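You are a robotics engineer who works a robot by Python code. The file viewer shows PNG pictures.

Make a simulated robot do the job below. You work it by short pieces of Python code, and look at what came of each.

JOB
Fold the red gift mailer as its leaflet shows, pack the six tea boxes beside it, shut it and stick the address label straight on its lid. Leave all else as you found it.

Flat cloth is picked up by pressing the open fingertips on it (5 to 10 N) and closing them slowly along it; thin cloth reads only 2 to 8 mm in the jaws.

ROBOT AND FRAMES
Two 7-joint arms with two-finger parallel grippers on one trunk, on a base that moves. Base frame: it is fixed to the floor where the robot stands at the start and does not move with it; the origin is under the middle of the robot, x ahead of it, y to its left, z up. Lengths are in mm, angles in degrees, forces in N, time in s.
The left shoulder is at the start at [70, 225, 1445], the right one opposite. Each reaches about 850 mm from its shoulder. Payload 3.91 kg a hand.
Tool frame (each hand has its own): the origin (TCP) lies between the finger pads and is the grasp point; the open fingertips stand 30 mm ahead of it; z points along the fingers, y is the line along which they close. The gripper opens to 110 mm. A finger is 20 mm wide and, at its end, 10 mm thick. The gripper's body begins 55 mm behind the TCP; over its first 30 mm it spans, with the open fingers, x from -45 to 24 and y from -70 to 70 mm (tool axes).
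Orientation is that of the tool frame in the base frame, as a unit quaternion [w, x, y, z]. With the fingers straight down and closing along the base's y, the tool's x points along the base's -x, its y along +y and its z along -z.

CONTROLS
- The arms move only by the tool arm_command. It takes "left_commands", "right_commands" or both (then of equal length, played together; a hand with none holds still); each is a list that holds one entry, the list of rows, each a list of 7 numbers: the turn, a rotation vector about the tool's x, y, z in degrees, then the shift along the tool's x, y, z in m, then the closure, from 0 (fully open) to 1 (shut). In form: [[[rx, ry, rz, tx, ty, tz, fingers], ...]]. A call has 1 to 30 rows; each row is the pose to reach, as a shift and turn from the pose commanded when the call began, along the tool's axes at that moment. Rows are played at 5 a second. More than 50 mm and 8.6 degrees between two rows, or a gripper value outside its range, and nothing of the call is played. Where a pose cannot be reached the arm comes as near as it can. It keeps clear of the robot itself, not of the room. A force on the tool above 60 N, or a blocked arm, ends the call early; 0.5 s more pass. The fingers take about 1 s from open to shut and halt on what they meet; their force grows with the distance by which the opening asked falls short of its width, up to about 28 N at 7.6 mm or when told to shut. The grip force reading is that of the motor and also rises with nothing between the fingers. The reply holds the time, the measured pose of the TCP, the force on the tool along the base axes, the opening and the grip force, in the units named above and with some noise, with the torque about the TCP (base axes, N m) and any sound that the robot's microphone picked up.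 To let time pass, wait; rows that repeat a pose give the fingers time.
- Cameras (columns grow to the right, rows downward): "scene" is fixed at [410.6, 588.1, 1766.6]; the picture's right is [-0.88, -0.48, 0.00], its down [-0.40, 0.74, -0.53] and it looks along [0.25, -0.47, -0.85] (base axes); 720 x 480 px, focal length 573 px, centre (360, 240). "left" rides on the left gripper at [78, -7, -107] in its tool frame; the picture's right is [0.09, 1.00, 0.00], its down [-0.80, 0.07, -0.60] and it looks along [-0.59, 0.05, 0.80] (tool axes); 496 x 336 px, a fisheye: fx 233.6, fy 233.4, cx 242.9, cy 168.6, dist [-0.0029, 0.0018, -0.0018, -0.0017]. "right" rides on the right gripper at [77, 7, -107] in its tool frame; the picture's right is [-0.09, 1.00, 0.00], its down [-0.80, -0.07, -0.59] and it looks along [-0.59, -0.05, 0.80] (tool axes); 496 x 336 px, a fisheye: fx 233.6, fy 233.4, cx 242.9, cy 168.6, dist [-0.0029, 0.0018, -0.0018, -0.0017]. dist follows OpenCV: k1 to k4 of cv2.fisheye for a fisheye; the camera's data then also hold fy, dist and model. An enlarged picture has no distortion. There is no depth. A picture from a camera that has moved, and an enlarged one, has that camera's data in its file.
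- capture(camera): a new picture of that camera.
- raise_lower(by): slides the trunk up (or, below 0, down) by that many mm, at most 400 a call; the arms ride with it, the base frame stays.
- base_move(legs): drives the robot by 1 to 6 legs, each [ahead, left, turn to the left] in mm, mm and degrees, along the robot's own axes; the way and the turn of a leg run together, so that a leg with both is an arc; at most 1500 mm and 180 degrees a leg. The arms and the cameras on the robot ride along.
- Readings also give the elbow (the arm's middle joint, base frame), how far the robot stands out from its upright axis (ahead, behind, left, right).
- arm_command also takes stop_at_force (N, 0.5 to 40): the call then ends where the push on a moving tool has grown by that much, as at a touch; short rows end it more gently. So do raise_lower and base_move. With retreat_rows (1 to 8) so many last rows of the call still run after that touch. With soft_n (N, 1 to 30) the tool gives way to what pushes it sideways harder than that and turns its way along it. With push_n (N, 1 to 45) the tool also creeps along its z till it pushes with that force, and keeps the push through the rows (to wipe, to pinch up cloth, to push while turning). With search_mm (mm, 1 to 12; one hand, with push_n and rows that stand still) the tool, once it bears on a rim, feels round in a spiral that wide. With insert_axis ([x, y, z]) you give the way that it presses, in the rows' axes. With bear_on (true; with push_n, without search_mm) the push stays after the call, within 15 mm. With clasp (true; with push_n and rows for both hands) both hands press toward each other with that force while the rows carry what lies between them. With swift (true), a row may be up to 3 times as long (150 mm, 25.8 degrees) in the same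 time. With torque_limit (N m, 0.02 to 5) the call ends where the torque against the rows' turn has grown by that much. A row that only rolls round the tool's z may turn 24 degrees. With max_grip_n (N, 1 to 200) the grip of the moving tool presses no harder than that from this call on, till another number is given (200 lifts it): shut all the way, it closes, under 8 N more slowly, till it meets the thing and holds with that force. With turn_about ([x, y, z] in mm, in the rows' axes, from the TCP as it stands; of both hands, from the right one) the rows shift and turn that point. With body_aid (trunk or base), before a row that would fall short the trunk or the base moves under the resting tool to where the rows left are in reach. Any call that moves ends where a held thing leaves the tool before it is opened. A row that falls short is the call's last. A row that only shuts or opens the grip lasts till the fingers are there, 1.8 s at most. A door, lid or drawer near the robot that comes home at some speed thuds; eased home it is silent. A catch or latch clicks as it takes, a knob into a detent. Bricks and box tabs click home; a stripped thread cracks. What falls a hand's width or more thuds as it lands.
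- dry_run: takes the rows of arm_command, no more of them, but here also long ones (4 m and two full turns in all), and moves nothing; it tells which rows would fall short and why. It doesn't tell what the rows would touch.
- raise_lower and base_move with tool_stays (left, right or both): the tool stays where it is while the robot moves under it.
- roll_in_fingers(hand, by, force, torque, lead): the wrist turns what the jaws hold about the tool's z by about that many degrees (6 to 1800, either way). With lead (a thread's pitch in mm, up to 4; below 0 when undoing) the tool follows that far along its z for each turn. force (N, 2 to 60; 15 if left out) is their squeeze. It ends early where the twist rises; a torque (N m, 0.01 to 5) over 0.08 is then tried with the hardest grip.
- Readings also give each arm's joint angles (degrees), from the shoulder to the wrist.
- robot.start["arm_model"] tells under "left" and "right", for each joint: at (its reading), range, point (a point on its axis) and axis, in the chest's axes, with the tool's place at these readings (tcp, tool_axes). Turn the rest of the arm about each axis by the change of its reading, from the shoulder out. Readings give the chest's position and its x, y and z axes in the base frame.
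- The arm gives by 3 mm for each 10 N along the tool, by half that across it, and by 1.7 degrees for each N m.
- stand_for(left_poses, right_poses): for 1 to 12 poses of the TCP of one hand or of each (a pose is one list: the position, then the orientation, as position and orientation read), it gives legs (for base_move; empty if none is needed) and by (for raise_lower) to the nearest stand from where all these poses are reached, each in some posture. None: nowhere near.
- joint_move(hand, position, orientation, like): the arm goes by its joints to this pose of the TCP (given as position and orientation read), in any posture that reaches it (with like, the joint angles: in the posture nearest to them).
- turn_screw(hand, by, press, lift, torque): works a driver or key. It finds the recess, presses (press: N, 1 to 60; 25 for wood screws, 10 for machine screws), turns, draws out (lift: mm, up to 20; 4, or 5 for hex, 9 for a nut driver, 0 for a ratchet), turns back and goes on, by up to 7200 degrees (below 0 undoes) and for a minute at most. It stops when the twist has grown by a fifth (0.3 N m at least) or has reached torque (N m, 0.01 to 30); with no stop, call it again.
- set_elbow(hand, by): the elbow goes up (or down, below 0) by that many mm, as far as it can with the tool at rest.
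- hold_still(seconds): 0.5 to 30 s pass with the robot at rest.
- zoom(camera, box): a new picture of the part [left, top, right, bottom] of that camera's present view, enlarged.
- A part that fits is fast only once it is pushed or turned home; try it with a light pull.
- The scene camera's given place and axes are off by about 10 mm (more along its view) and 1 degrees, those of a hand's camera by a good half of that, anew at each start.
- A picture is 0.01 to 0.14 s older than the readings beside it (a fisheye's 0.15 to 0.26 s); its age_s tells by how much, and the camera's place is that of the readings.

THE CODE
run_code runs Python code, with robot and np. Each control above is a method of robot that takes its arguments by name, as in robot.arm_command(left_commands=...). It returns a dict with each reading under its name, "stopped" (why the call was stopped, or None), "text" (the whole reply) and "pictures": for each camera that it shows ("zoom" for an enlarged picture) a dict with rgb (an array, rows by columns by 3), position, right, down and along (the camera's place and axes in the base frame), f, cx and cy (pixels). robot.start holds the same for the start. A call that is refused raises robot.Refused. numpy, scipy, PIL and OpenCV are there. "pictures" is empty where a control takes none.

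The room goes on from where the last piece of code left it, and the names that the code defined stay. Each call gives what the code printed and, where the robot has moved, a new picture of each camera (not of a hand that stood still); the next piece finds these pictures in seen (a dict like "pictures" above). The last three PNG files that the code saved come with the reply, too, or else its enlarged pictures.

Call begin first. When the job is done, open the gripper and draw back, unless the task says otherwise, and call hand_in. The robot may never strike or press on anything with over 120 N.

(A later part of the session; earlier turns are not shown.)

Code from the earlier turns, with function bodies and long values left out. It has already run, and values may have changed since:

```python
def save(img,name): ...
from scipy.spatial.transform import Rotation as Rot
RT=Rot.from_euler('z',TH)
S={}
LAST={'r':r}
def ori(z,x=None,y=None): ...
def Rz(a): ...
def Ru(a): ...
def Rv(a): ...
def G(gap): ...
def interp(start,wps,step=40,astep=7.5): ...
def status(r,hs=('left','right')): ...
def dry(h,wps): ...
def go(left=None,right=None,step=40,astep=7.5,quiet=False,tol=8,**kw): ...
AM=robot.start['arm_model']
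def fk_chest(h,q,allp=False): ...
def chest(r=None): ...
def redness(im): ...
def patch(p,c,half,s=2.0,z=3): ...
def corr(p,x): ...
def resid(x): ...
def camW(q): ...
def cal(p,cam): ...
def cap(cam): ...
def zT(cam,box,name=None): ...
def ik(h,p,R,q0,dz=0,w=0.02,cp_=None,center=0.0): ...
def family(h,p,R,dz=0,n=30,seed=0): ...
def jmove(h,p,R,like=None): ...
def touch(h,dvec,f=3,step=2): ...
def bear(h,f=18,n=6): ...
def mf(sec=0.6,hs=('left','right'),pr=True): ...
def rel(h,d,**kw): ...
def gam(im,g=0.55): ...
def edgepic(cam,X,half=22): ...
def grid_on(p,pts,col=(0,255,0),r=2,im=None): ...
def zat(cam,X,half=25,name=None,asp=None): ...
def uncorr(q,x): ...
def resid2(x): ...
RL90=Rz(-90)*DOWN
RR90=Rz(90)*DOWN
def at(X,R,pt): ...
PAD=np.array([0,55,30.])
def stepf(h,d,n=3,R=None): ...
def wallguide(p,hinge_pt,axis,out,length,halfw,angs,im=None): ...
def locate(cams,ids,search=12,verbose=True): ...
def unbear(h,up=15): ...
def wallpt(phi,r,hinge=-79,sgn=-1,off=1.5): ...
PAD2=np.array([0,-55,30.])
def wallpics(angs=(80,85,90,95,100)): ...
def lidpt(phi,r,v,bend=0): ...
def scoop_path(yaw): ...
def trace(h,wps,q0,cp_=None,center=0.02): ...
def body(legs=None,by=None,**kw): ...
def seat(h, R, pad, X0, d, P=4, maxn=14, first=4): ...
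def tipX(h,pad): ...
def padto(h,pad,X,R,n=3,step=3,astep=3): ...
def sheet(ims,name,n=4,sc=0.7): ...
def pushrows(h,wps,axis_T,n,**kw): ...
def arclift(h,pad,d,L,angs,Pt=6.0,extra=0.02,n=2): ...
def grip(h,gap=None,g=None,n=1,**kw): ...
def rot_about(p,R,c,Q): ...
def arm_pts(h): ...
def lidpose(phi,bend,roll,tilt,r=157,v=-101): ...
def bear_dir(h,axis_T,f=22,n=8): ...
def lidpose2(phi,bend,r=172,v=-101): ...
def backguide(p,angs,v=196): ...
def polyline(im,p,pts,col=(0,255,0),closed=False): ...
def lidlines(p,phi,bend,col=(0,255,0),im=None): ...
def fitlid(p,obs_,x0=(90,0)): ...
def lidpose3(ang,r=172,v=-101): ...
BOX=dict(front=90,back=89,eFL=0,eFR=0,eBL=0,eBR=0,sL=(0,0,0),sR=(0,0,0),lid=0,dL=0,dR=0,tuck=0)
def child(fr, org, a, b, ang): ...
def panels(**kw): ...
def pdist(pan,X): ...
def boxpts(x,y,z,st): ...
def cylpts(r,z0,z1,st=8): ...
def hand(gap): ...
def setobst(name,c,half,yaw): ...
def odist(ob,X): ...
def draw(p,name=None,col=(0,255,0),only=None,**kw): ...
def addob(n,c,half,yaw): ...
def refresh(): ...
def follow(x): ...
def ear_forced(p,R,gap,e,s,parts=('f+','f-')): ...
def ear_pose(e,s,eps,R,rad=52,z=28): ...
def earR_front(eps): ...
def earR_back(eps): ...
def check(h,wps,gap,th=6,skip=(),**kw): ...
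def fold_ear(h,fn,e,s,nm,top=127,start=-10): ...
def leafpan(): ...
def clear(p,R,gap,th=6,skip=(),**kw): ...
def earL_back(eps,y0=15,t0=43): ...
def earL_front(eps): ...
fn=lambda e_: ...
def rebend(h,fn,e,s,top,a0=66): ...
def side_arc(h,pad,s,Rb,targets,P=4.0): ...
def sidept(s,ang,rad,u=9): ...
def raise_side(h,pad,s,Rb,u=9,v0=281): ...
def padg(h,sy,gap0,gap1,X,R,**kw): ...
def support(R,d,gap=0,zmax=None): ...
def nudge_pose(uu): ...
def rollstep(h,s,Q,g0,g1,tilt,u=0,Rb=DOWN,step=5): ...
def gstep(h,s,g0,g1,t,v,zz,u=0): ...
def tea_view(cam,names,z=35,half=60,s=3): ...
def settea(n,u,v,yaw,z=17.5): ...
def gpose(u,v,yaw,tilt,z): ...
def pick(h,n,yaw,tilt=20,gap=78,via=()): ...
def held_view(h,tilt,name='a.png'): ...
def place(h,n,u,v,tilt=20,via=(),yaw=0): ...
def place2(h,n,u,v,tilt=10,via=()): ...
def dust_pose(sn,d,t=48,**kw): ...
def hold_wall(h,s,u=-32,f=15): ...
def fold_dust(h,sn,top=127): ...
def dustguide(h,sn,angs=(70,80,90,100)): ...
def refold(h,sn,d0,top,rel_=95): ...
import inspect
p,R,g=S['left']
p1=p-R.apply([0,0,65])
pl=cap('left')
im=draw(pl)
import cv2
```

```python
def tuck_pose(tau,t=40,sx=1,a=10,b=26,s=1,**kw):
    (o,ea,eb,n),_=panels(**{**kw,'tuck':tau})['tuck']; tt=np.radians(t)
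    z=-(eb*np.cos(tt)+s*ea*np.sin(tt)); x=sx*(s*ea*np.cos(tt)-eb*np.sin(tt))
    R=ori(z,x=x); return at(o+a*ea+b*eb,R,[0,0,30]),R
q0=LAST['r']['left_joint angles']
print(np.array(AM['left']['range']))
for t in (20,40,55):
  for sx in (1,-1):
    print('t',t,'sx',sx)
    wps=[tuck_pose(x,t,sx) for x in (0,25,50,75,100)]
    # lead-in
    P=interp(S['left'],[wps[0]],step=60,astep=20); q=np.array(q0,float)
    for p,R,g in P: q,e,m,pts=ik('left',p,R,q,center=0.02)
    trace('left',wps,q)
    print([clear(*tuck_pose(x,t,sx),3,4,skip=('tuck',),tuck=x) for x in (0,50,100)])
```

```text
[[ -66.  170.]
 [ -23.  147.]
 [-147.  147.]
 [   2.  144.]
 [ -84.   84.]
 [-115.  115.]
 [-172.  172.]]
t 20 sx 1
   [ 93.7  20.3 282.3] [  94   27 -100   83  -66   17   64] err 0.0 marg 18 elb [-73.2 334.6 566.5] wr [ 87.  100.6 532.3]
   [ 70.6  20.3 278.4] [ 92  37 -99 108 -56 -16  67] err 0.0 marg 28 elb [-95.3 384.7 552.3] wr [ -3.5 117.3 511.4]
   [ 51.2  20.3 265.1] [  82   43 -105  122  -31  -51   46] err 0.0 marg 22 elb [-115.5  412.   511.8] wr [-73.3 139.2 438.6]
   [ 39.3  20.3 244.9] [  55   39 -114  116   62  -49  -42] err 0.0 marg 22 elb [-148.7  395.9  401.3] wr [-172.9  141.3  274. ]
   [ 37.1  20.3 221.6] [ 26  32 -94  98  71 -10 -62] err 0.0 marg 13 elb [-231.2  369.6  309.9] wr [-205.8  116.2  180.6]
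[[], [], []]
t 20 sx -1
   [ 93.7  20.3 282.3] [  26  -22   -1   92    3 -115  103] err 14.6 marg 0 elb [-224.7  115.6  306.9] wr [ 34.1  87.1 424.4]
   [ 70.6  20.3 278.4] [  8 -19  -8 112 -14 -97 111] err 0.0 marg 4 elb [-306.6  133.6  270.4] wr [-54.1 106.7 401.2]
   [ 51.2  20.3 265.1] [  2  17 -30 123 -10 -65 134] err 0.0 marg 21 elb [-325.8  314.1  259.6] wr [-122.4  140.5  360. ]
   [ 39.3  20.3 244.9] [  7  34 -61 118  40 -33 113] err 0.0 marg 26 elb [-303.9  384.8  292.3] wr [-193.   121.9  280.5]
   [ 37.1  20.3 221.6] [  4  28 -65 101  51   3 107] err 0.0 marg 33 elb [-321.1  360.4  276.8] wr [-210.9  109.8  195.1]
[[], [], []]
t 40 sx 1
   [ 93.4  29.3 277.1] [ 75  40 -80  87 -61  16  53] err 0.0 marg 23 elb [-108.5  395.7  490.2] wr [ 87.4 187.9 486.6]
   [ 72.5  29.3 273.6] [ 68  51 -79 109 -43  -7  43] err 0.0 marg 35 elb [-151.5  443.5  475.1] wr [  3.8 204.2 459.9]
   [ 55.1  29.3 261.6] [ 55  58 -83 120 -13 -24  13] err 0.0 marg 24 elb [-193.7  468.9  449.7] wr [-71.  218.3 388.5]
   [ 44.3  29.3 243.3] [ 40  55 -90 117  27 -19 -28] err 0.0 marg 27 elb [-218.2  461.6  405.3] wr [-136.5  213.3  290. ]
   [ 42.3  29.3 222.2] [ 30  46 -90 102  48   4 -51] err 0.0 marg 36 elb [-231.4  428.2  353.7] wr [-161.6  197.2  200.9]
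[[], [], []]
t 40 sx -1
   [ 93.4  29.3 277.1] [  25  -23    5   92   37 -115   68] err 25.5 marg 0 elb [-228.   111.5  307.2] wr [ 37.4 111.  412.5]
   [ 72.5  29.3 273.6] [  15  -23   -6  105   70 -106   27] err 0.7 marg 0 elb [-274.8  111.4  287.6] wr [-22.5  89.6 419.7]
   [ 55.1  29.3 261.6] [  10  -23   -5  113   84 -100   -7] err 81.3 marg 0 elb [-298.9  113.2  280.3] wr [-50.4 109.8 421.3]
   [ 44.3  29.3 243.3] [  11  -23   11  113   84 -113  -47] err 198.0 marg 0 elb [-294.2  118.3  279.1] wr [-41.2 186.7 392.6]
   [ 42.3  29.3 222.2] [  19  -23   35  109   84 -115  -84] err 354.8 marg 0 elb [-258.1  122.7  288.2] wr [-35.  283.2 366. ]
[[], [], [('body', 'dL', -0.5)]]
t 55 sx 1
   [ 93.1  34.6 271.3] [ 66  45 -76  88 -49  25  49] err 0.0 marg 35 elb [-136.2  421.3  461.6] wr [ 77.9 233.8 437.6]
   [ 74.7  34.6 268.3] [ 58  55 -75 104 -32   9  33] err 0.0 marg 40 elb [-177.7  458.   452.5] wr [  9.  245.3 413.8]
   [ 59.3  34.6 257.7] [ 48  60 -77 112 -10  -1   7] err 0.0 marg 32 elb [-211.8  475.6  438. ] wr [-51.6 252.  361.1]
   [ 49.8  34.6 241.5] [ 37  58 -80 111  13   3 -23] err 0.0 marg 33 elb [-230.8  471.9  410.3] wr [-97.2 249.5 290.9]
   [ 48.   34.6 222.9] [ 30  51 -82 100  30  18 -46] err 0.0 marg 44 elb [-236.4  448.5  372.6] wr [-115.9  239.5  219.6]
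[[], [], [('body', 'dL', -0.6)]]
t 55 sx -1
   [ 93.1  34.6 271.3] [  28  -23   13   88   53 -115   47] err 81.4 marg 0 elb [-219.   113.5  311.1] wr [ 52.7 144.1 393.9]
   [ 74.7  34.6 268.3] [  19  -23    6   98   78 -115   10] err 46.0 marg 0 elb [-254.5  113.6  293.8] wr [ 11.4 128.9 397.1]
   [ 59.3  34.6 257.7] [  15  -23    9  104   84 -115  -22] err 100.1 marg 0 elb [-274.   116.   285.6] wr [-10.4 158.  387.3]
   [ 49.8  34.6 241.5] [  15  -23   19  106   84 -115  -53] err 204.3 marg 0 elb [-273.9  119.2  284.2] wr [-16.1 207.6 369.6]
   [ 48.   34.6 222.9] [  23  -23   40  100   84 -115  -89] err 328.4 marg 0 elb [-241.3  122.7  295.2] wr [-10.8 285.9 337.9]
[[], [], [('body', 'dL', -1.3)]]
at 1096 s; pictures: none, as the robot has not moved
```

```python
p0,R0=tuck_pose(0,40,1)
pa=p0-R0.apply([0,0,80])
wps=[(np.array([-20,190,330.]),Rot.from_rotvec(0.4*(R0*S['left'][1].inv()).as_rotvec())*S['left'][1],G(44)),(np.array([40,130,360.]),R0),(pa,R0)]
check('left',wps,44)
trace('left',interp(S['left'],wps,step=60,astep=20),LAST['r']['left_joint angles'])
print(dry('left',wps))
```

```text
check left {}
   [-30. 195. 285.] [-12  41   5 144 -72 -57  97] err 2.2 marg 0 elb [-370.5  437.6  325.3] wr [-164.7  289.9  457.4]
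   [-20. 190. 330.] [ -3  71   5 143 -64 -25 102] err 0.0 marg 1 elb [-322.5  518.2  449.3] wr [-146.8  306.2  525.2]
   [  0. 170. 340.] [-20 113   9 136 -24   2  98] err 0.0 marg 8 elb [-277.5  506.3  654.8] wr [-108.6  307.1  539.1]
   [ 20. 150. 350.] [-29 127  14 124 -13  21  91] err 0.0 marg 20 elb [-234.7  466.3  699. ] wr [-55.9 302.1 548.4]
   [ 40. 130. 360.] [-41 133  26 111 -15  40  79] err 0.0 marg 14 elb [-191.2  439.3  696.2] wr [  3.2 282.2 557.9]
   [ 68.3 105.4 349.2] [-51 135  37 104 -19  39  78] err 0.0 marg 12 elb [-160.4  426.5  673.8] wr [ 32.6 257.6 547.9]
   [ 96.7  80.7 338.3] [-56 142  38  97 -15  40  82] err 0.0 marg 5 elb [-133.2  396.1  670.5] wr [ 59.4 234.6 534.9]
left hand would fall short: row 1, 2, 3 (row 1: joint 4 at its end (1 is at the shoulder); short by 29.0 mm and 12.0 degrees; another posture of the arm reaches the last pose; with body_aid the robot looks for a place from which the rows are in reach)
at 1096 s; pictures: scene
```

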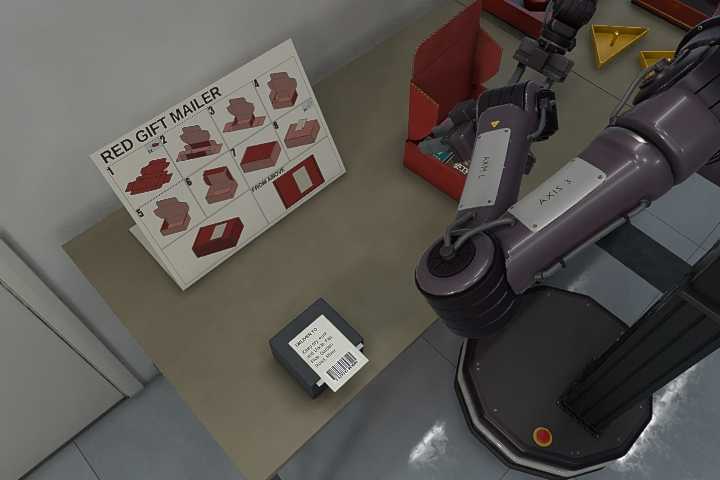

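```python
Rl=S['left'][1]; dR=(R0*Rl.inv()).as_rotvec()
Rf=lambda f: Rot.from_rotvec(f*dR)*Rl
for wps in ([(np.array([30,205,265.]),Rl,G(44)),(np.array([90,190,320.]),Rf(0.5)),(np.array([100,150,345.]),R0),(pa,R0)],
            [(np.array([60,205,250.]),Rl,G(44)),(np.array([80,200,280.]),Rf(0.6)),(np.array([90,190,330.]),R0),(pa+[0,30,10],R0),(pa,R0)]):
    check('left',wps,44)
    trace('left',interp(S['left'],wps,step=60,astep=20),LAST['r']['left_joint angles'])
    print(dry('left',wps))
```

```text
check left {}
   [ -5.  202.5 252.5] [ -7  54 -21 138 -27 -74  89] err 0.0 marg 6 elb [-343.4  475.6  366.7] wr [-161.6  257.8  400.2]
   [ 30. 205. 265.] [ -9  38 -13 134 -19 -76  63] err 0.0 marg 10 elb [-363.3  418.2  309. ] wr [-145.8  251.4  389.3]
   [ 50.  200.  283.3] [ -5  -9  16 131 -53 -78  30] err 0.0 marg 13 elb [-368.6  193.4  251.1] wr [-129.5  268.1  388.2]
   [ 70.  195.  301.7] [ 10 -23  31 124 -79 -81  24] err 34.4 marg 0 elb [-300.5  124.7  275. ] wr [-93.7 285.1 389.3]
   [ 90. 190. 320.] [ 18 -23  36 116 -84 -83  14] err 82.8 marg 0 elb [-262.4  123.1  286.4] wr [-58. 293. 391.]
   [ 93.3 176.7 328.3] [  23  -23   21  114   22 -115  -89] err 8.3 marg 0 elb [-236.9  117.2  299.8] wr [-18.2 228.6 445.8]
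   [ 96.7 163.3 336.7] [  28  -23   24  108   16 -115  -95] err 61.5 marg 0 elb [-215.6  116.4  311.7] wr [  7.7 229.4 449.3]
   [100. 150. 345.] [  34  -23   26  100    9 -115 -101] err 110.0 marg 0 elb [-193.2  115.6  327. ] wr [ 37.2 226.6 454.1]
   [ 98.3 115.4 341.7] [  31  -23   19  100   15 -115 -101] err 97.1 marg 0 elb [-203.4  114.3  320.5] wr [ 35.7 195.8 453.7]
   [ 96.7  80.7 338.3] [  30  -23   13   99   21 -115 -101] err 83.0 marg 0 elb [-211.   112.8  316.4] wr [ 34.4 164.3 453.3]
every row is in reach
check left {}
   [ 10.  202.5 245. ] [ -6  53 -23 135 -19 -73  80] err 0.0 marg 9 elb [-341.2  470.5  360.3] wr [-154.8  255.6  386.2]
   [ 60. 205. 250.] [ -4  38 -16 128 -17 -74  62] err 0.0 marg 16 elb [-341.3  414.3  306.5] wr [-118.4  249.7  375.9]
   [ 66.7 203.3 260. ] [ -3   8  12 124 -65 -67  53] err 0.0 marg 19 elb [-346.9  282.   251.4] wr [-97.6 297.5 390. ]
   [ 73.3 201.7 270. ] [  7  41  -1 119 -72 -36  72] err 0.0 marg 12 elb [-295.5  430.7  327.3] wr [-55.1 332.7 446.4]
   [ 80. 200. 280.] [ 22  59 -19 111 -66 -10  66] err 0.0 marg 18 elb [-261.4  483.7  406.5] wr [-19.2 348.5 474.6]
   [ 85. 195. 305.] [ 45  61 -38 101 -72   8  53] err 0.0 marg 12 elb [-217.6  483.7  449.1] wr [ 28.2 351.8 510.4]
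   [ 90. 190. 330.] [ 84  60 -82  90 -70  31  41] err 0.0 marg 14 elb [-171.7  472.9  533.5] wr [ 75.9 331.  544.7]
   [ 93.3 150.4 339.2] [ 86  56 -84  91 -67  30  47] err 0.0 marg 17 elb [-155.7  459.7  538.6] wr [ 77.2 294.8 552.1]
   [ 96.7 110.7 348.3] [ 89  51 -87  92 -64  29  53] err 0.0 marg 20 elb [-138.5  443.2  546.2] wr [ 78.8 258.4 559.6]
   [ 96.7  80.7 338.3] [ 89  48 -88  92 -61  27  56] err 0.0 marg 23 elb [-126.3  429.4  544.5] wr [ 79.4 231.4 548.5]
every row is in reach
at 1096 s; pictures: scene
```

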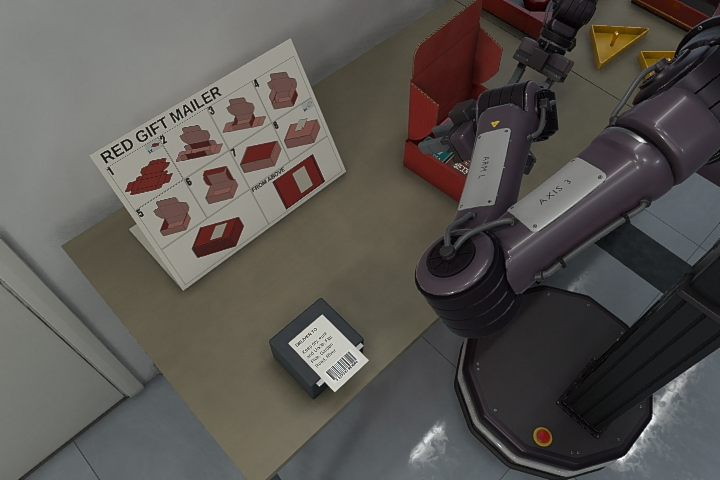

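```python
wps=[(np.array([35,205,250.]),Rf(0.15),G(44)),(np.array([75,200,280.]),Rf(0.6)),(np.array([90,190,330.]),R0),(pa+[0,30,10],R0),(pa,R0)]
check('left',wps,44); print(dry('left',wps))
go(left=wps,step=20,astep=5)
pl=cap('left'); save(cv2.resize(draw(pl,only=['lid','tuck','dL','dR']),None,fx=2,fy=2),'leftdraw.png')
```

```text
check left {}
every row is in reach
 left: p=[ 95.8  80.3 337.7] err=[-0.8 -0.4 -0.6] aerr=0.3 F=[-1.3  0.5 -0.2] gap=44.4 gf=0.0 j=[ 78  46 -72  91 -71  20  52]
at 1102 s; pictures: scene, left, leftdraw.png
```

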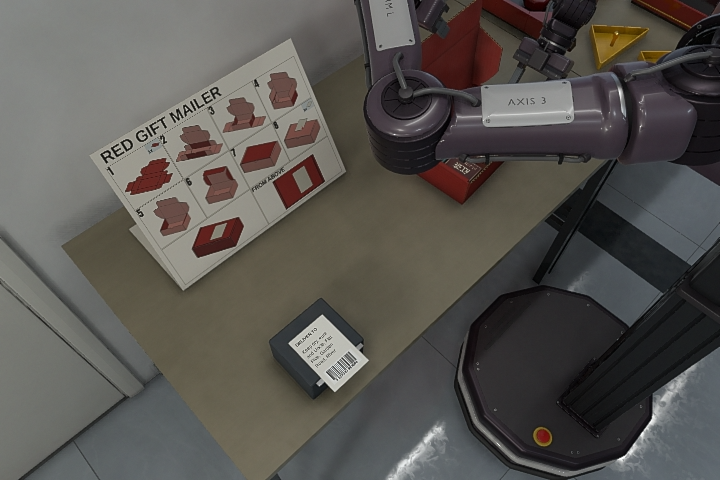

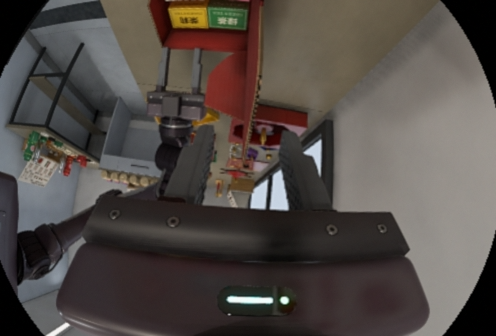

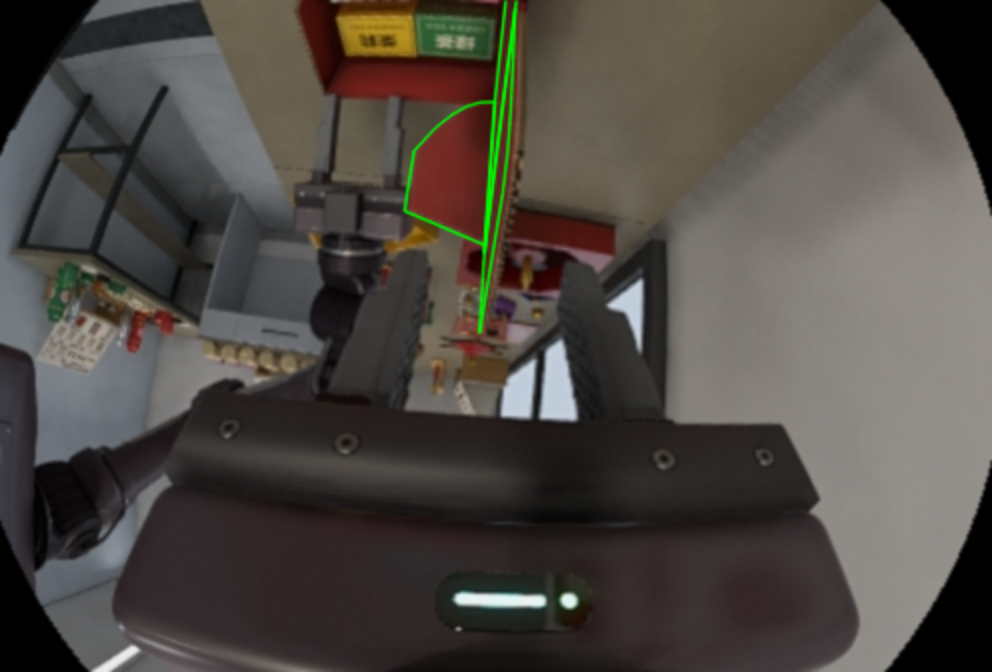

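```python
BOX['lid']=-0.7
TP=lambda x,**k: tuck_pose(x,40,1,**k)
go(left=[TP(0)],step=10)
go(left=[(None,None,1.0)]*5,max_grip_n=14)
r=go(left=[TP(x) for x in np.linspace(0,50,14)[1:]]+[TP(50)]*3,step=10)
print(RT.inv().apply(r['left_mean force']), r['left_ft_torque'] if 'left_ft_torque' in r else [k for k in r if 'torque' in k])
pl=cap('left'); save(cv2.resize(draw(pl,only=['lid','tuck','dL','dR'],tuck=50),None,fx=2,fy=2),'leftdraw.png')
```

```text
left: p=[ 94.7  28.3 275.4] err=[-1.2 -1.  -1.6] aerr=0.4 F=[-0.3  0.   0.4] gap=44.4 gf=0.0 j=[ 72  39 -75  86 -64  15  51]
 left: p=[ 96.7  28.8 277.9] err=[ 0.7 -0.4  0.9] aerr=0.1 F=[ 1.6 -0.   0. ] gap=2.6 gf=13.9 j=[ 72  39 -75  87 -65  14  52]
 left: p=[ 57.4  28.9 262.7] err=[ 0.1 -0.4  0.8] aerr=0.7 F=[-1.4 -0.   2.4] gap=2.6 gf=14.4 j=[ 54  58 -81 120 -15 -24  14]
[-1.5  0.3  2.8] ['left_wrist_torque', 'right_wrist_torque']
at 1110 s; pictures: scene, left, leftdraw.png
```

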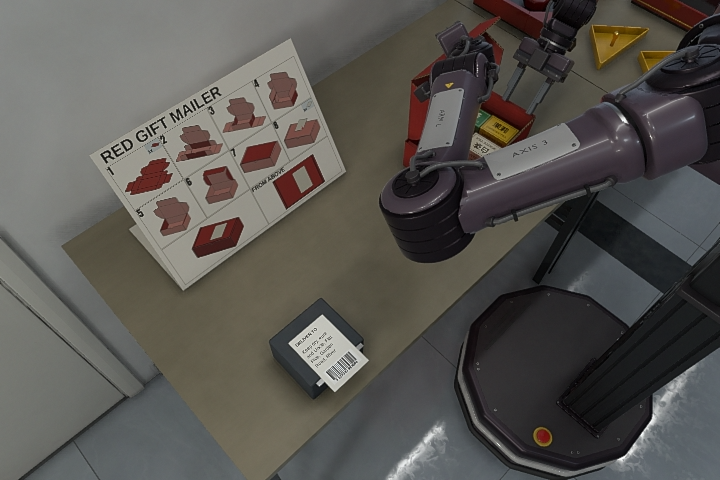

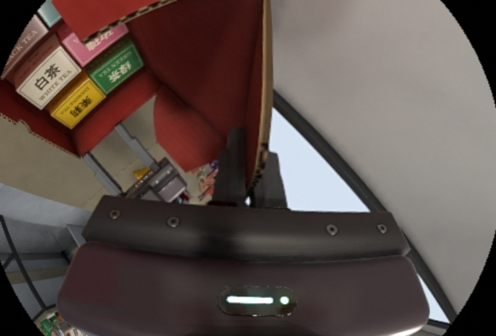

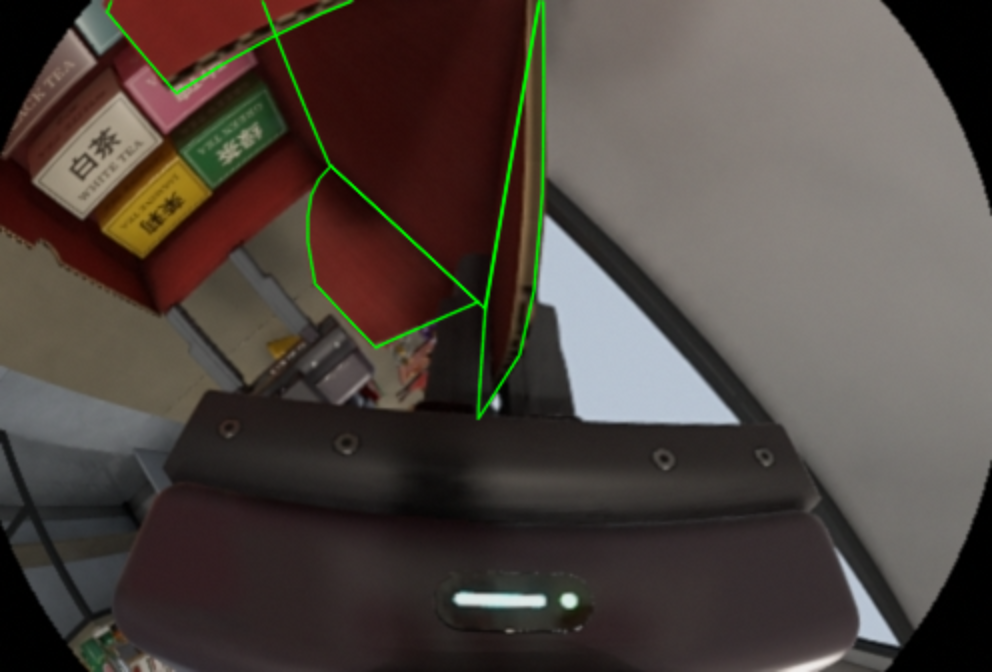

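```python
r=go(left=[TP(x) for x in np.linspace(50,100,14)[1:]]+[TP(100)]*3,step=10)
print(RT.inv().apply(r['left_mean force']), RT.inv().apply(r['left_wrist_torque']))
pl=cap('left'); save(cv2.resize(draw(pl,only=['lid','tuck','dL','dR'],tuck=100),None,fx=2,fy=2),'leftdraw.png')
for x in (90,80,70):
    r=go(left=[TP(x+5),TP(x)]+[TP(x)]*4,step=10,quiet=True)
    print(x,np.round(RT.inv().apply(r['left_mean force']),2), np.round(RT.inv().apply(r['left_wrist_torque']),3))
```

```text
left: p=[ 43.9  29.  223.4] err=[-0.1 -0.2  0.7] aerr=0.1 F=[0.1 0.9 2.9] gap=2.6 gf=14.6 j=[ 35  46 -97 102  52   1 -48]
[-0.9  0.7  2.9] [ 0.   0.  -0.1]
90 [-0.3  0.6  2.5] [ 0.  0. -0.]
80 [0.  0.2 2.8] [ 0.  -0.1  0.2]
70 [-0.  -0.3  2.8] [ 0.1 -0.1  0.1]
at 1118 s; pictures: scene, left, leftdraw.png
```

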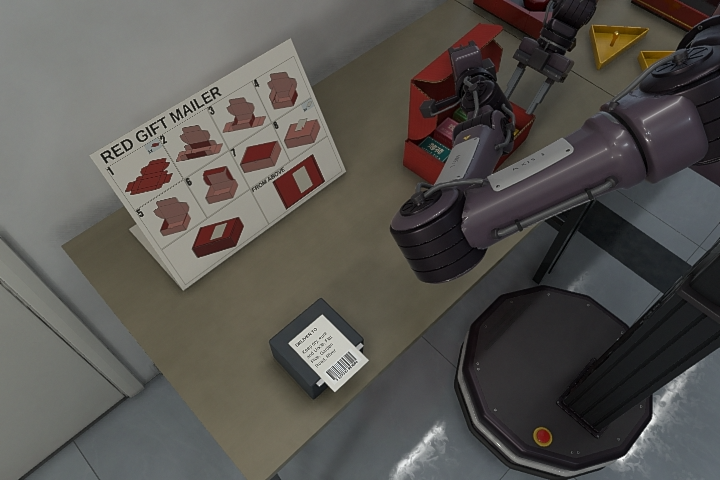

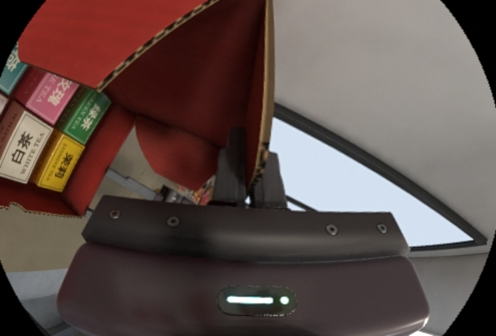

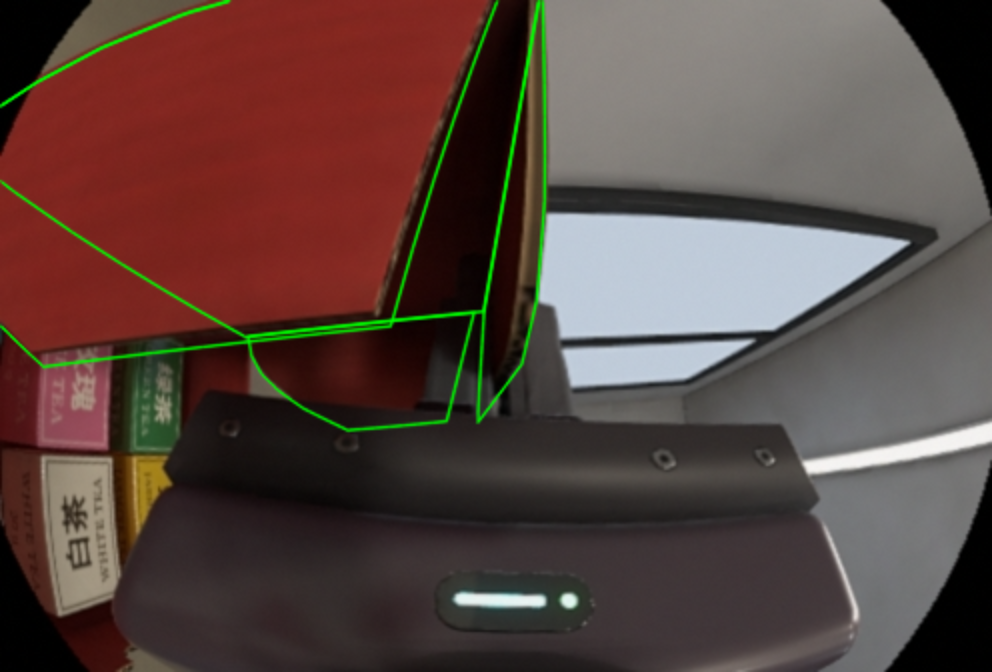

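```python
go(left=[TP(67)]*2,step=10,quiet=True)
go(left=[(None,None,G(36))]*5,max_grip_n=200)
pl=cap('left'); save(cv2.resize(draw(pl,only=['lid','tuck','dL','dR'],tuck=67),None,fx=2,fy=2),'leftdraw0.png')
p,R,g=S['left']
go(left=[(p-R.apply([0,0,85]),R)],step=10)
pl=cap('left'); save(cv2.resize(draw(pl,only=['lid','tuck','dL','dR'],tuck=67),None,fx=2,fy=2),'leftdraw.png')
```

```text
left: p=[ 49.8  28.9 250.5] err=[ 0.8 -0.4  0.4] aerr=0.3 F=[-0.6  0.4  0. ] gap=35.5 gf=0.0 j=[ 46  58 -88 120  15 -24 -15]
 left: p=[ -9.3  84.2 278.6] err=[-0.1  0.2 -0.7] aerr=0.3 F=[0.  0.3 0.7] gap=35.5 gf=0.1 j=[ 42  74 -90 134  19 -20 -18]
at 1122 s; pictures: scene, left, leftdraw0.png, leftdraw.png
```

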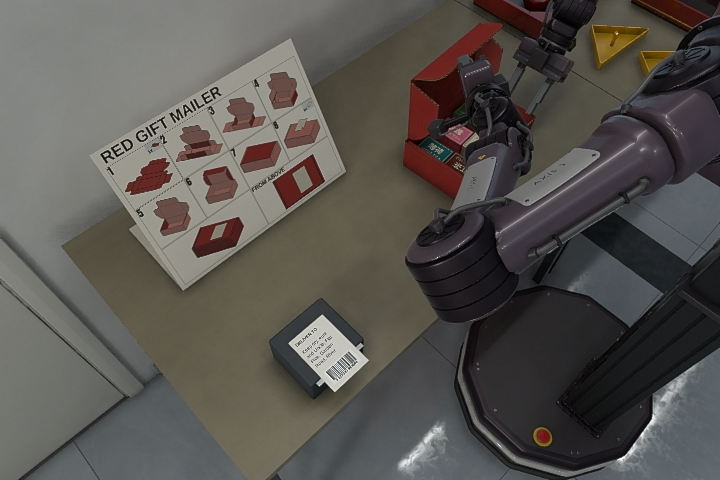

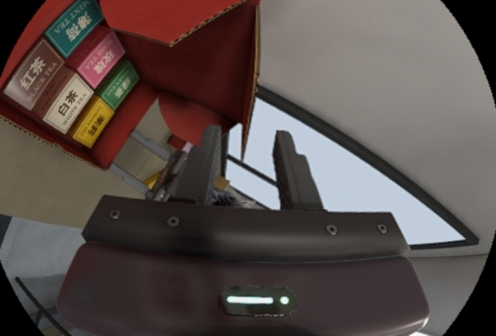

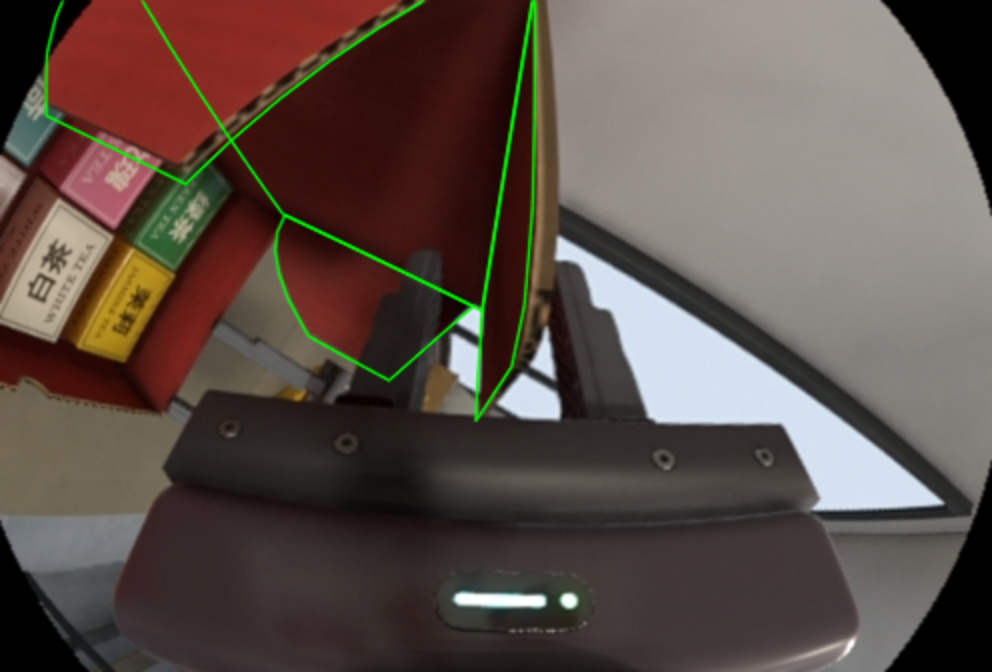

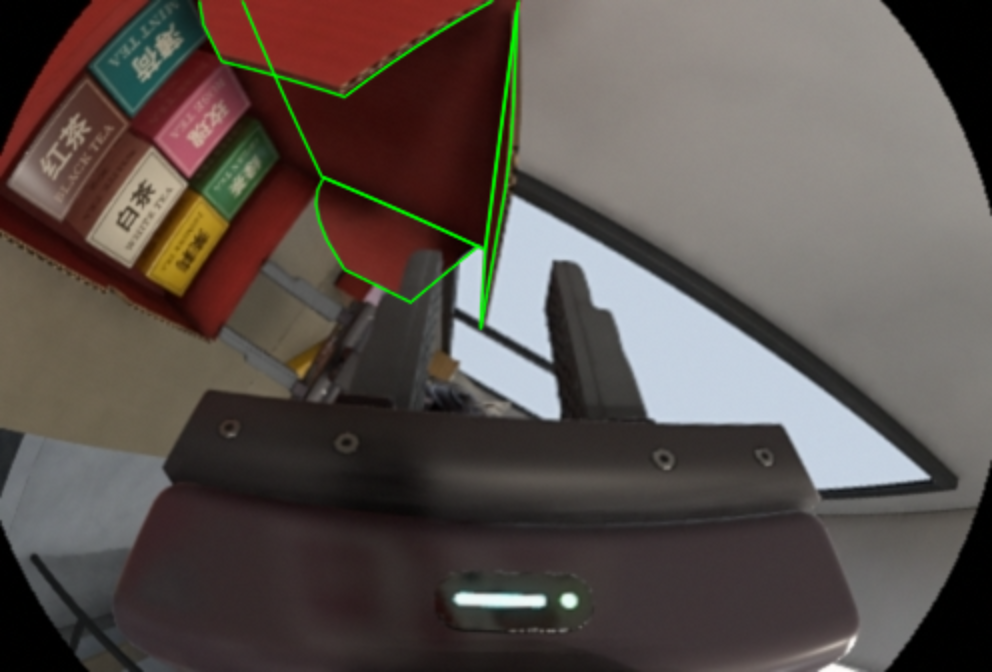

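```python
BOX['tuck']=65
print(RL90.as_matrix().round(2), RR90.as_matrix().round(2))
def lidpt(beta,r,off=1.5,v=0):
    (o,ea,eb,n),_=panels(lid=180-beta-BOX['back'])['lid']; return o+eb*r-n*off+ea*v
def tuckpt(beta,tau,w,off=1.5,v=0):
    (o,ea,eb,n),_=panels(lid=180-beta-BOX['back'],tuck=tau)['tuck']; return o+eb*w-n*off+ea*v
LB=lambda beta: 180-beta-BOX['back']
for b in (93.7,60,25,10,0): print(b,lidpt(b,135),tuckpt(b,65,68),tuckpt(b,103,68,0))
R1=RL90
fw=PAD if R1.apply([0,1,0])[0]>0 else PAD2; rw=PAD2 if fw is PAD else PAD
print('forward pad',fw)
q=LAST['r']['left_joint angles']
for roll in (0,15,25):
    R1=Ru(-roll)*RL90
    print('roll',roll)
    wps=[(at(lidpt(93.7,135)+[10,0,100],R1,fw),R1)]+[(at(lidpt(b,135),R1,fw),R1) for b in (93.7,60,30,10)]
    trace('left',wps,[70,45,-72,95,-60,10,52])
    R2=Rv(-15)*R1
    trace('left',[(at(tuckpt(b,t,40),R2,rw),R2) for b,t in ((43,65),(25,104),(18,101))],[70,45,-72,95,-60,10,52])
```

```text
[[-0.  1.  0.]
 [ 1.  0.  0.]
 [ 0.  0. -1.]] [[-0. -1.  0.]
 [-1.  0.  0.]
 [-0.  0. -1.]]
93.7 [ 93.   0. 209.] [ 33.8   0.  262. ] [ 25.7   0.  217.1]
60 [ 16.6   0.  192.1] [-62.1   0.  203.3] [-43.9   0.  161.4]
25 [-38.9   0.  132.8] [-109.8    0.    96.9] [-70.9   0.   73. ]
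10 [-49.9   0.   99.3] [-109.1    0.    46.3] [-65.3   0.   33.2]
0 [-52.2   0.   75.9] [-101.3    0.    13.4] [-55.9   0.    8.1]
forward pad [ 0. 55. 30.]
roll 0
   [ 48.  -0. 339.] [ 115   11 -113   88  -73   25   81] err 0.0 marg 11 elb [-81.2 254.  666.3] wr [ 16.7  -5.3 597. ]
   [ 38.  -0. 239.] [ 100   11 -112   87  -70   11   80] err 0.0 marg 14 elb [-60.3 254.8 593.5] wr [ 23.8  -2.6 502.7]
   [-38.4  -0.  222.1] [  99   13 -112  103  -69    5   93] err 0.0 marg 15 elb [-60.6 266.4 589.2] wr [-44.6   0.2 486.9]
   [-88.3  -0.  173.2] [  91   13 -113  107  -68   -5   97] err 0.0 marg 16 elb [-57.3 261.7 547.4] wr [-81.6  -1.  437.9]
   [-104.9   -0.   129.3] [  84   12 -114  105  -67  -12   96] err 0.0 marg 17 elb [-59.6 258.2 507.6] wr [-89.3  -1.6 392.7]
   [-22.1   0.  209. ] [  95   13 -111  107  -71  -16   97] err 0.0 marg 13 elb [-58.2 264.8 567.3] wr [-70.6  -2.5 467.6]
   [-20.5   0.  143.7] [  81   14 -109   99  -70  -26   88] err 0.0 marg 14 elb [-62.2 269.4 497.7] wr [-54.9   0.8 400.8]
   [-24.6   0.  125.7] [  77   14 -108   98  -70  -30   86] err 0.0 marg 14 elb [-66.7 271.4 477.1] wr [-54.9   2.4 381.8]
roll 15
   [ 48.    7.8 338. ] [103  27 -99  96 -71  15  76] err 0.0 marg 13 elb [-79.4 334.9 607.1] wr [ 28.6  70.8 592.7]
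   [ 38.    7.8 238. ] [ 88  27 -97  94 -68   2  71] err 0.0 marg 16 elb [-73.9 336.3 534.3] wr [ 35.1  75.3 494.3]
   [-38.4   7.8 221. ] [ 86  31 -99 110 -66  -5  81] err 0.0 marg 18 elb [-81.6 354.3 524.8] wr [-31.9  77.2 476.5]
   [-88.3   7.8 172.2] [  79   31 -103  115  -62  -15   83] err 0.0 marg 22 elb [-86.7 355.2 491.9] wr [-69.4  78.  425.2]
   [-104.9    7.8  128.3] [  71   31 -104  112  -58  -21   78] err 0.0 marg 26 elb [-95.4 354.1 458.2] wr [-78.8  80.4 378.1]
   [-21.8   7.8 208.1] [ 73  33 -90 114 -68 -28  75] err 0.0 marg 16 elb [-95.7 364.5 472.8] wr [-51.9  82.9 453.5]
   [-20.2   7.8 142.7] [ 59  33 -86 107 -61 -37  61] err 0.0 marg 23 elb [-121.1  366.5  414.7] wr [-43.8  93.6 380.9]
   [-24.4   7.8 124.7] [ 57  33 -87 105 -58 -38  58] err 0.0 marg 26 elb [-126.   366.8  406.6] wr [-47.7  95.9 361.3]
roll 25
   [ 48.   12.7 336.2] [ 91  36 -86  99 -71  11  70] err 0.0 marg 13 elb [-90.7 375.3 554.2] wr [ 34.7 119.7 577.3]
   [ 38.   12.7 236.2] [ 75  35 -83  97 -67  -1  62] err 0.0 marg 17 elb [-98.5 375.3 483.3] wr [ 39.3 125.2 476.2]
   [-38.4  12.7 219.3] [ 72  41 -87 113 -63  -8  70] err 0.0 marg 21 elb [-115.3  399.1  474.9] wr [-28.4 127.5 457.3]
   [-88.3  12.7 170.4] [ 65  42 -91 117 -57 -17  68] err 0.0 marg 27 elb [-130.6  406.   446.8] wr [-67.8 130.6 404.2]
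   [-104.9   12.7  126.5] [ 58  42 -92 114 -51 -22  62] err 0.0 marg 30 elb [-143.5  405.2  420.8] wr [-80.4 134.2 356.4]
   [-21.4  12.7 206.3] [ 63  43 -83 117 -57 -27  60] err 0.0 marg 27 elb [-134.1  409.7  445.7] wr [-51.7 136.6 432. ]
   [-19.8  12.7 141. ] [ 56  42 -86 110 -46 -29  48] err 0.0 marg 34 elb [-147.8  406.1  415. ] wr [-50.6 142.9 361.6]
   [-23.9  12.7 123. ] [ 52  41 -85 108 -44 -30  44] err 0.0 marg 36 elb [-154.8  405.3  403.5] wr [-55.1 144.8 341.8]
at 1122 s; pictures: none, as the robot has not moved
```

```python
R1=RL90
Rl=S['left'][1]; dR=(R1*Rl.inv()).as_rotvec(); Rf=lambda f: Rot.from_rotvec(f*dR)*Rl
pA=at(lidpt(93.7,135)+[10,0,105],R1,PAD)
wps=[(np.array([10,90,325.]),Rf(0.3),G(36)),(np.array([40,60,340.]),Rf(0.7),G(70)),(pA,R1,0.0)]
check('left',wps,110); print(dry('left',wps))
go(left=wps,step=20,astep=5)
pl=cap('left'); save(cv2.resize(draw(pl),None,fx=2,fy=2),'leftdraw.png')
pr=cap('right'); save(cv2.resize(draw(pr),None,fx=2,fy=2),'rightdraw.png')
```

```text
check left {}
every row is in reach
 left: p=[ 48.3  -1.3 345.5] err=[ 0.2 -1.3  1.5] aerr=0.4 F=[0.4 0.3 0.1] gap=109.7 gf=0.0 j=[ 110   12 -105   88  -81   20   78]
at 1126 s; pictures: scene, left, leftdraw.png, rightdraw.png
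```

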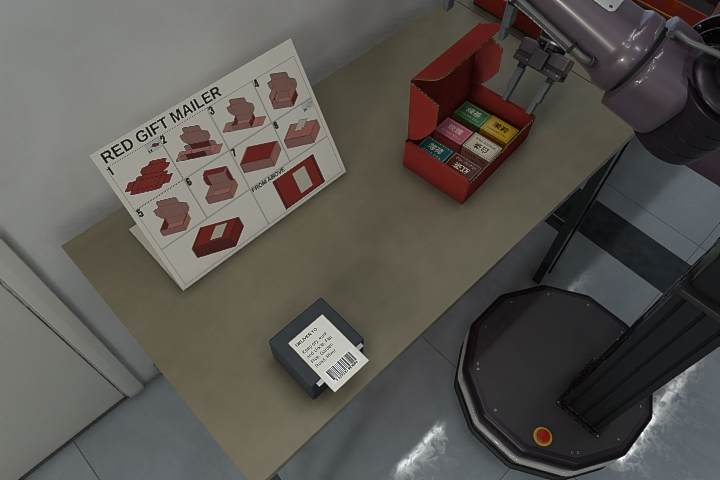

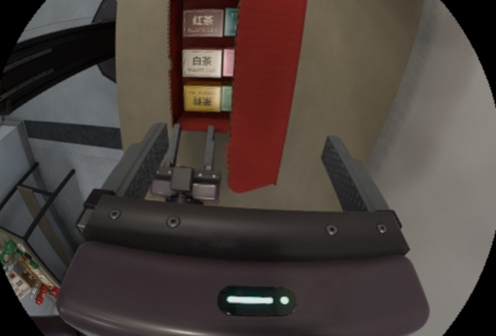

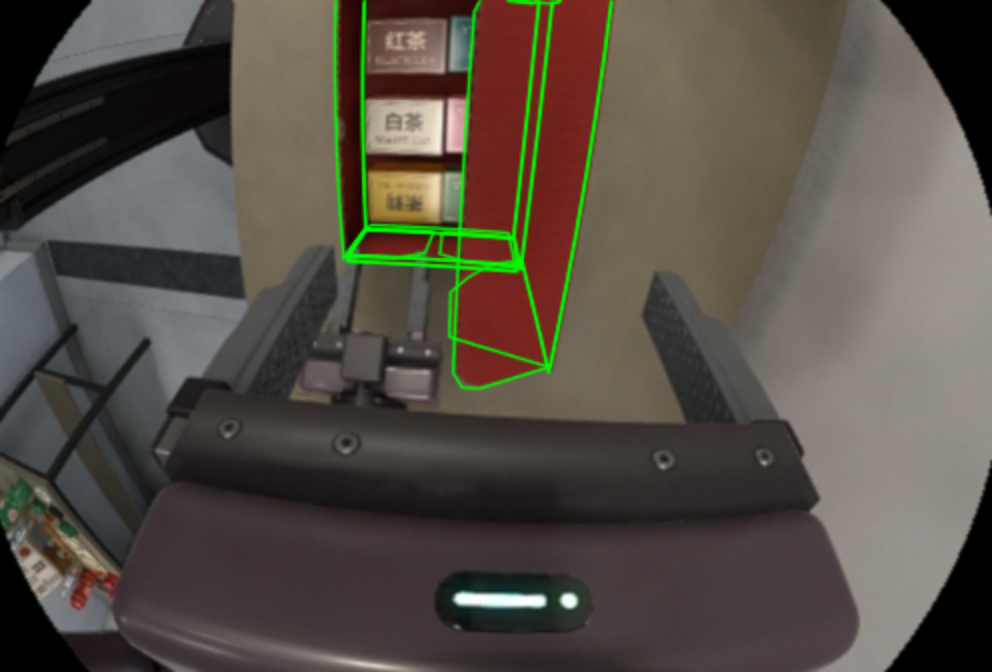

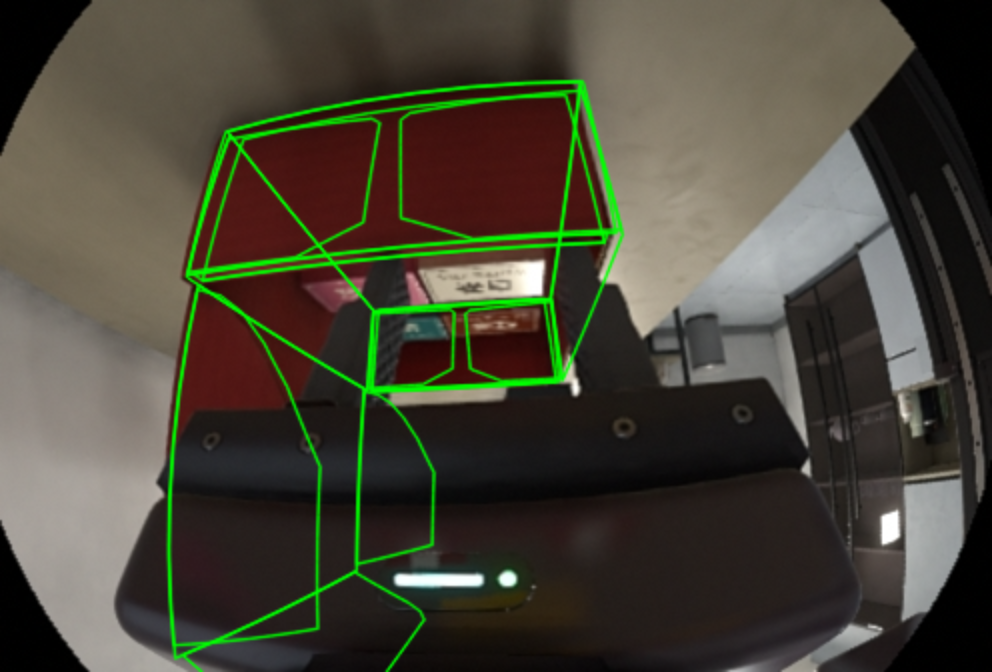

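```python
unbear('right',12)
Rh=Ru(25)*RR90
print(Rh.as_matrix().round(2))
# inner corner at v=-118.5; end face meets outer edge (v=-125.3,z=77)
zc=77+6.8*np.tan(np.radians(25))
ph=at([-15,-118.5,zc],Rh,[-10,0,30])
wps=[(ph+[0,0,22],Rh,G(88)),(ph+[0,0,10],Rh)]
check('right',wps,88,th=4)
for b in (60,45,30,15,0): print(b,clear(ph,Rh,88,4,lid=LB(b),tuck=65 if b>10 else 90))
print(dry('right',wps))
go(right=wps+[wps[-1]]*3,step=8,astep=3)
touch('right',[0,0,-18],f=2.5)
print('inner corner',tipX('right',[-10,0,30]),'expected z',zc)
```

```text
[[-0.  -1.   0. ]
 [-0.9  0.   0.4]
 [-0.4  0.  -0.9]]
check right {}
60 [('f+', 'oR', 1.0), ('f+', 'stR', 1.0), ('f+', 'iR', 3.7), ('f-', 'oR', 1.0), ('f-', 'stR', 1.0), ('f-', 'iR', 3.7)]
45 [('f+', 'oR', 1.0), ('f+', 'stR', 1.0), ('f+', 'iR', 3.7), ('f-', 'oR', 1.0), ('f-', 'stR', 1.0), ('f-', 'iR', 3.7)]
30 [('f+', 'oR', 1.0), ('f+', 'stR', 1.0), ('f+', 'iR', 3.7), ('f-', 'oR', 1.0), ('f-', 'stR', 1.0), ('f-', 'iR', 3.7)]
15 [('f+', 'oR', 1.0), ('f+', 'stR', 1.0), ('f+', 'iR', 3.7), ('f-', 'oR', 1.0), ('f-', 'stR', 1.0), ('f-', 'iR', 3.7)]
0 [('f+', 'oR', 1.0), ('f+', 'stR', 1.0), ('f+', 'iR', 3.7), ('f-', 'oR', 1.0), ('f-', 'stR', 1.0), ('f-', 'iR', 3.7)]
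every row is in reach
 right: p=[ -15.4 -136.5  112.9] err=[-0.4  3.7 -0.2] aerr=0.3 F=[ 0.1 -0.3  1. ] gap=88.2 gf=0.0 j=[ 43  45 -62  95 -69 -11  30]
  >> ["stopped in row 8 (right hand): the force on the tool changed by as much as was asked; the commanded pose now lies on the row's line, as far along as the tool got"]
 right: p=[ -14.2 -138.6  101.8] err=[0. 0. 0.] aerr=0.0 F=[-0.5 -0.4  1. ] gap=88.2 gf=0.2 j=[ 42  44 -62  93 -68 -11  29]
inner corner [ -14.4 -116.8   78.9] expected z 80.17089207545399
at 1132 s; pictures: scene, right
```

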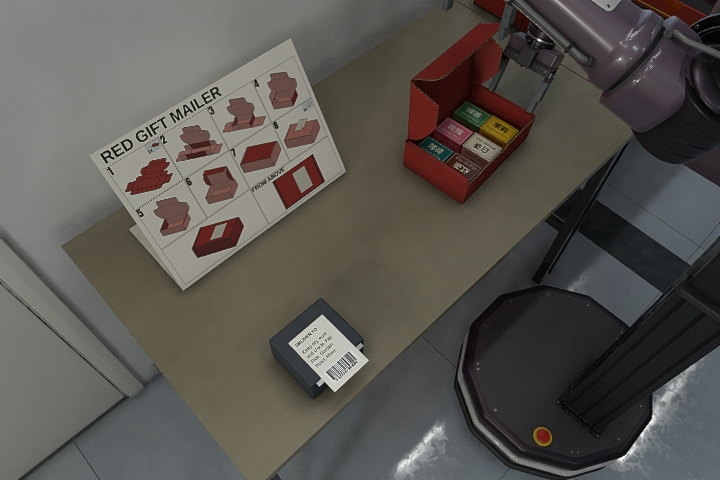

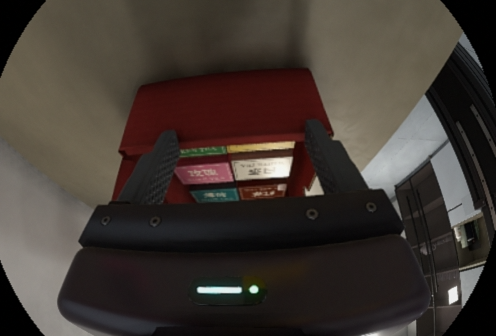

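```python
go(right=[(S['right'][0]+[0,-1.5,5],)]*3,step=3,quiet=True)
touch('right',[0,0,-10],f=2.5)
print('inner corner',tipX('right',[-10,0,30]))
bear_dir('right',[0,0,-1],16,6)
print('inner corner',tipX('right',[-10,0,30]))
mf()
z=zat('left',[-15,-120,77],half=30,name='hold.png')
pr=cap('right'); save(cv2.resize(draw(pr,only=['oR','stR','base']),None,fx=2,fy=2),'rightdraw.png')
```

```text
>> ["stopped in row 5 (right hand): the force on the tool changed by as much as was asked; the commanded pose now lies on the row's line, as far along as the tool got"]
 right: p=[ -14.7 -139.4  101.9] err=[0. 0. 0.] aerr=0.0 F=[-0.5 -0.6  0.4] gap=88.2 gf=0.0 j=[ 42  45 -62  93 -68 -11  28]
inner corner [ -14.9 -117.6   79. ]
  >> []
 right: p=[ -14.2 -138.9  101.3] err=[0. 0. 0.] aerr=0.0 F=[-4.5 -1.3 15.7] gap=88.3 gf=0.0 j=[ 42  44 -62  92 -67 -10  27]
inner corner [ -14.2 -116.9   78.6]
   left p [ 46.6  -1.3 344.4] cmd [ 48.  -0. 344.] meanF [0.21, -0.18, 0.2]
   right p [ -14.3 -138.8  101.3] cmd [ -14.2 -138.9  101.3] meanF [-3.53, -0.85, 15.41]
at 1136 s; pictures: scene, hold.png, rightdraw.png
```

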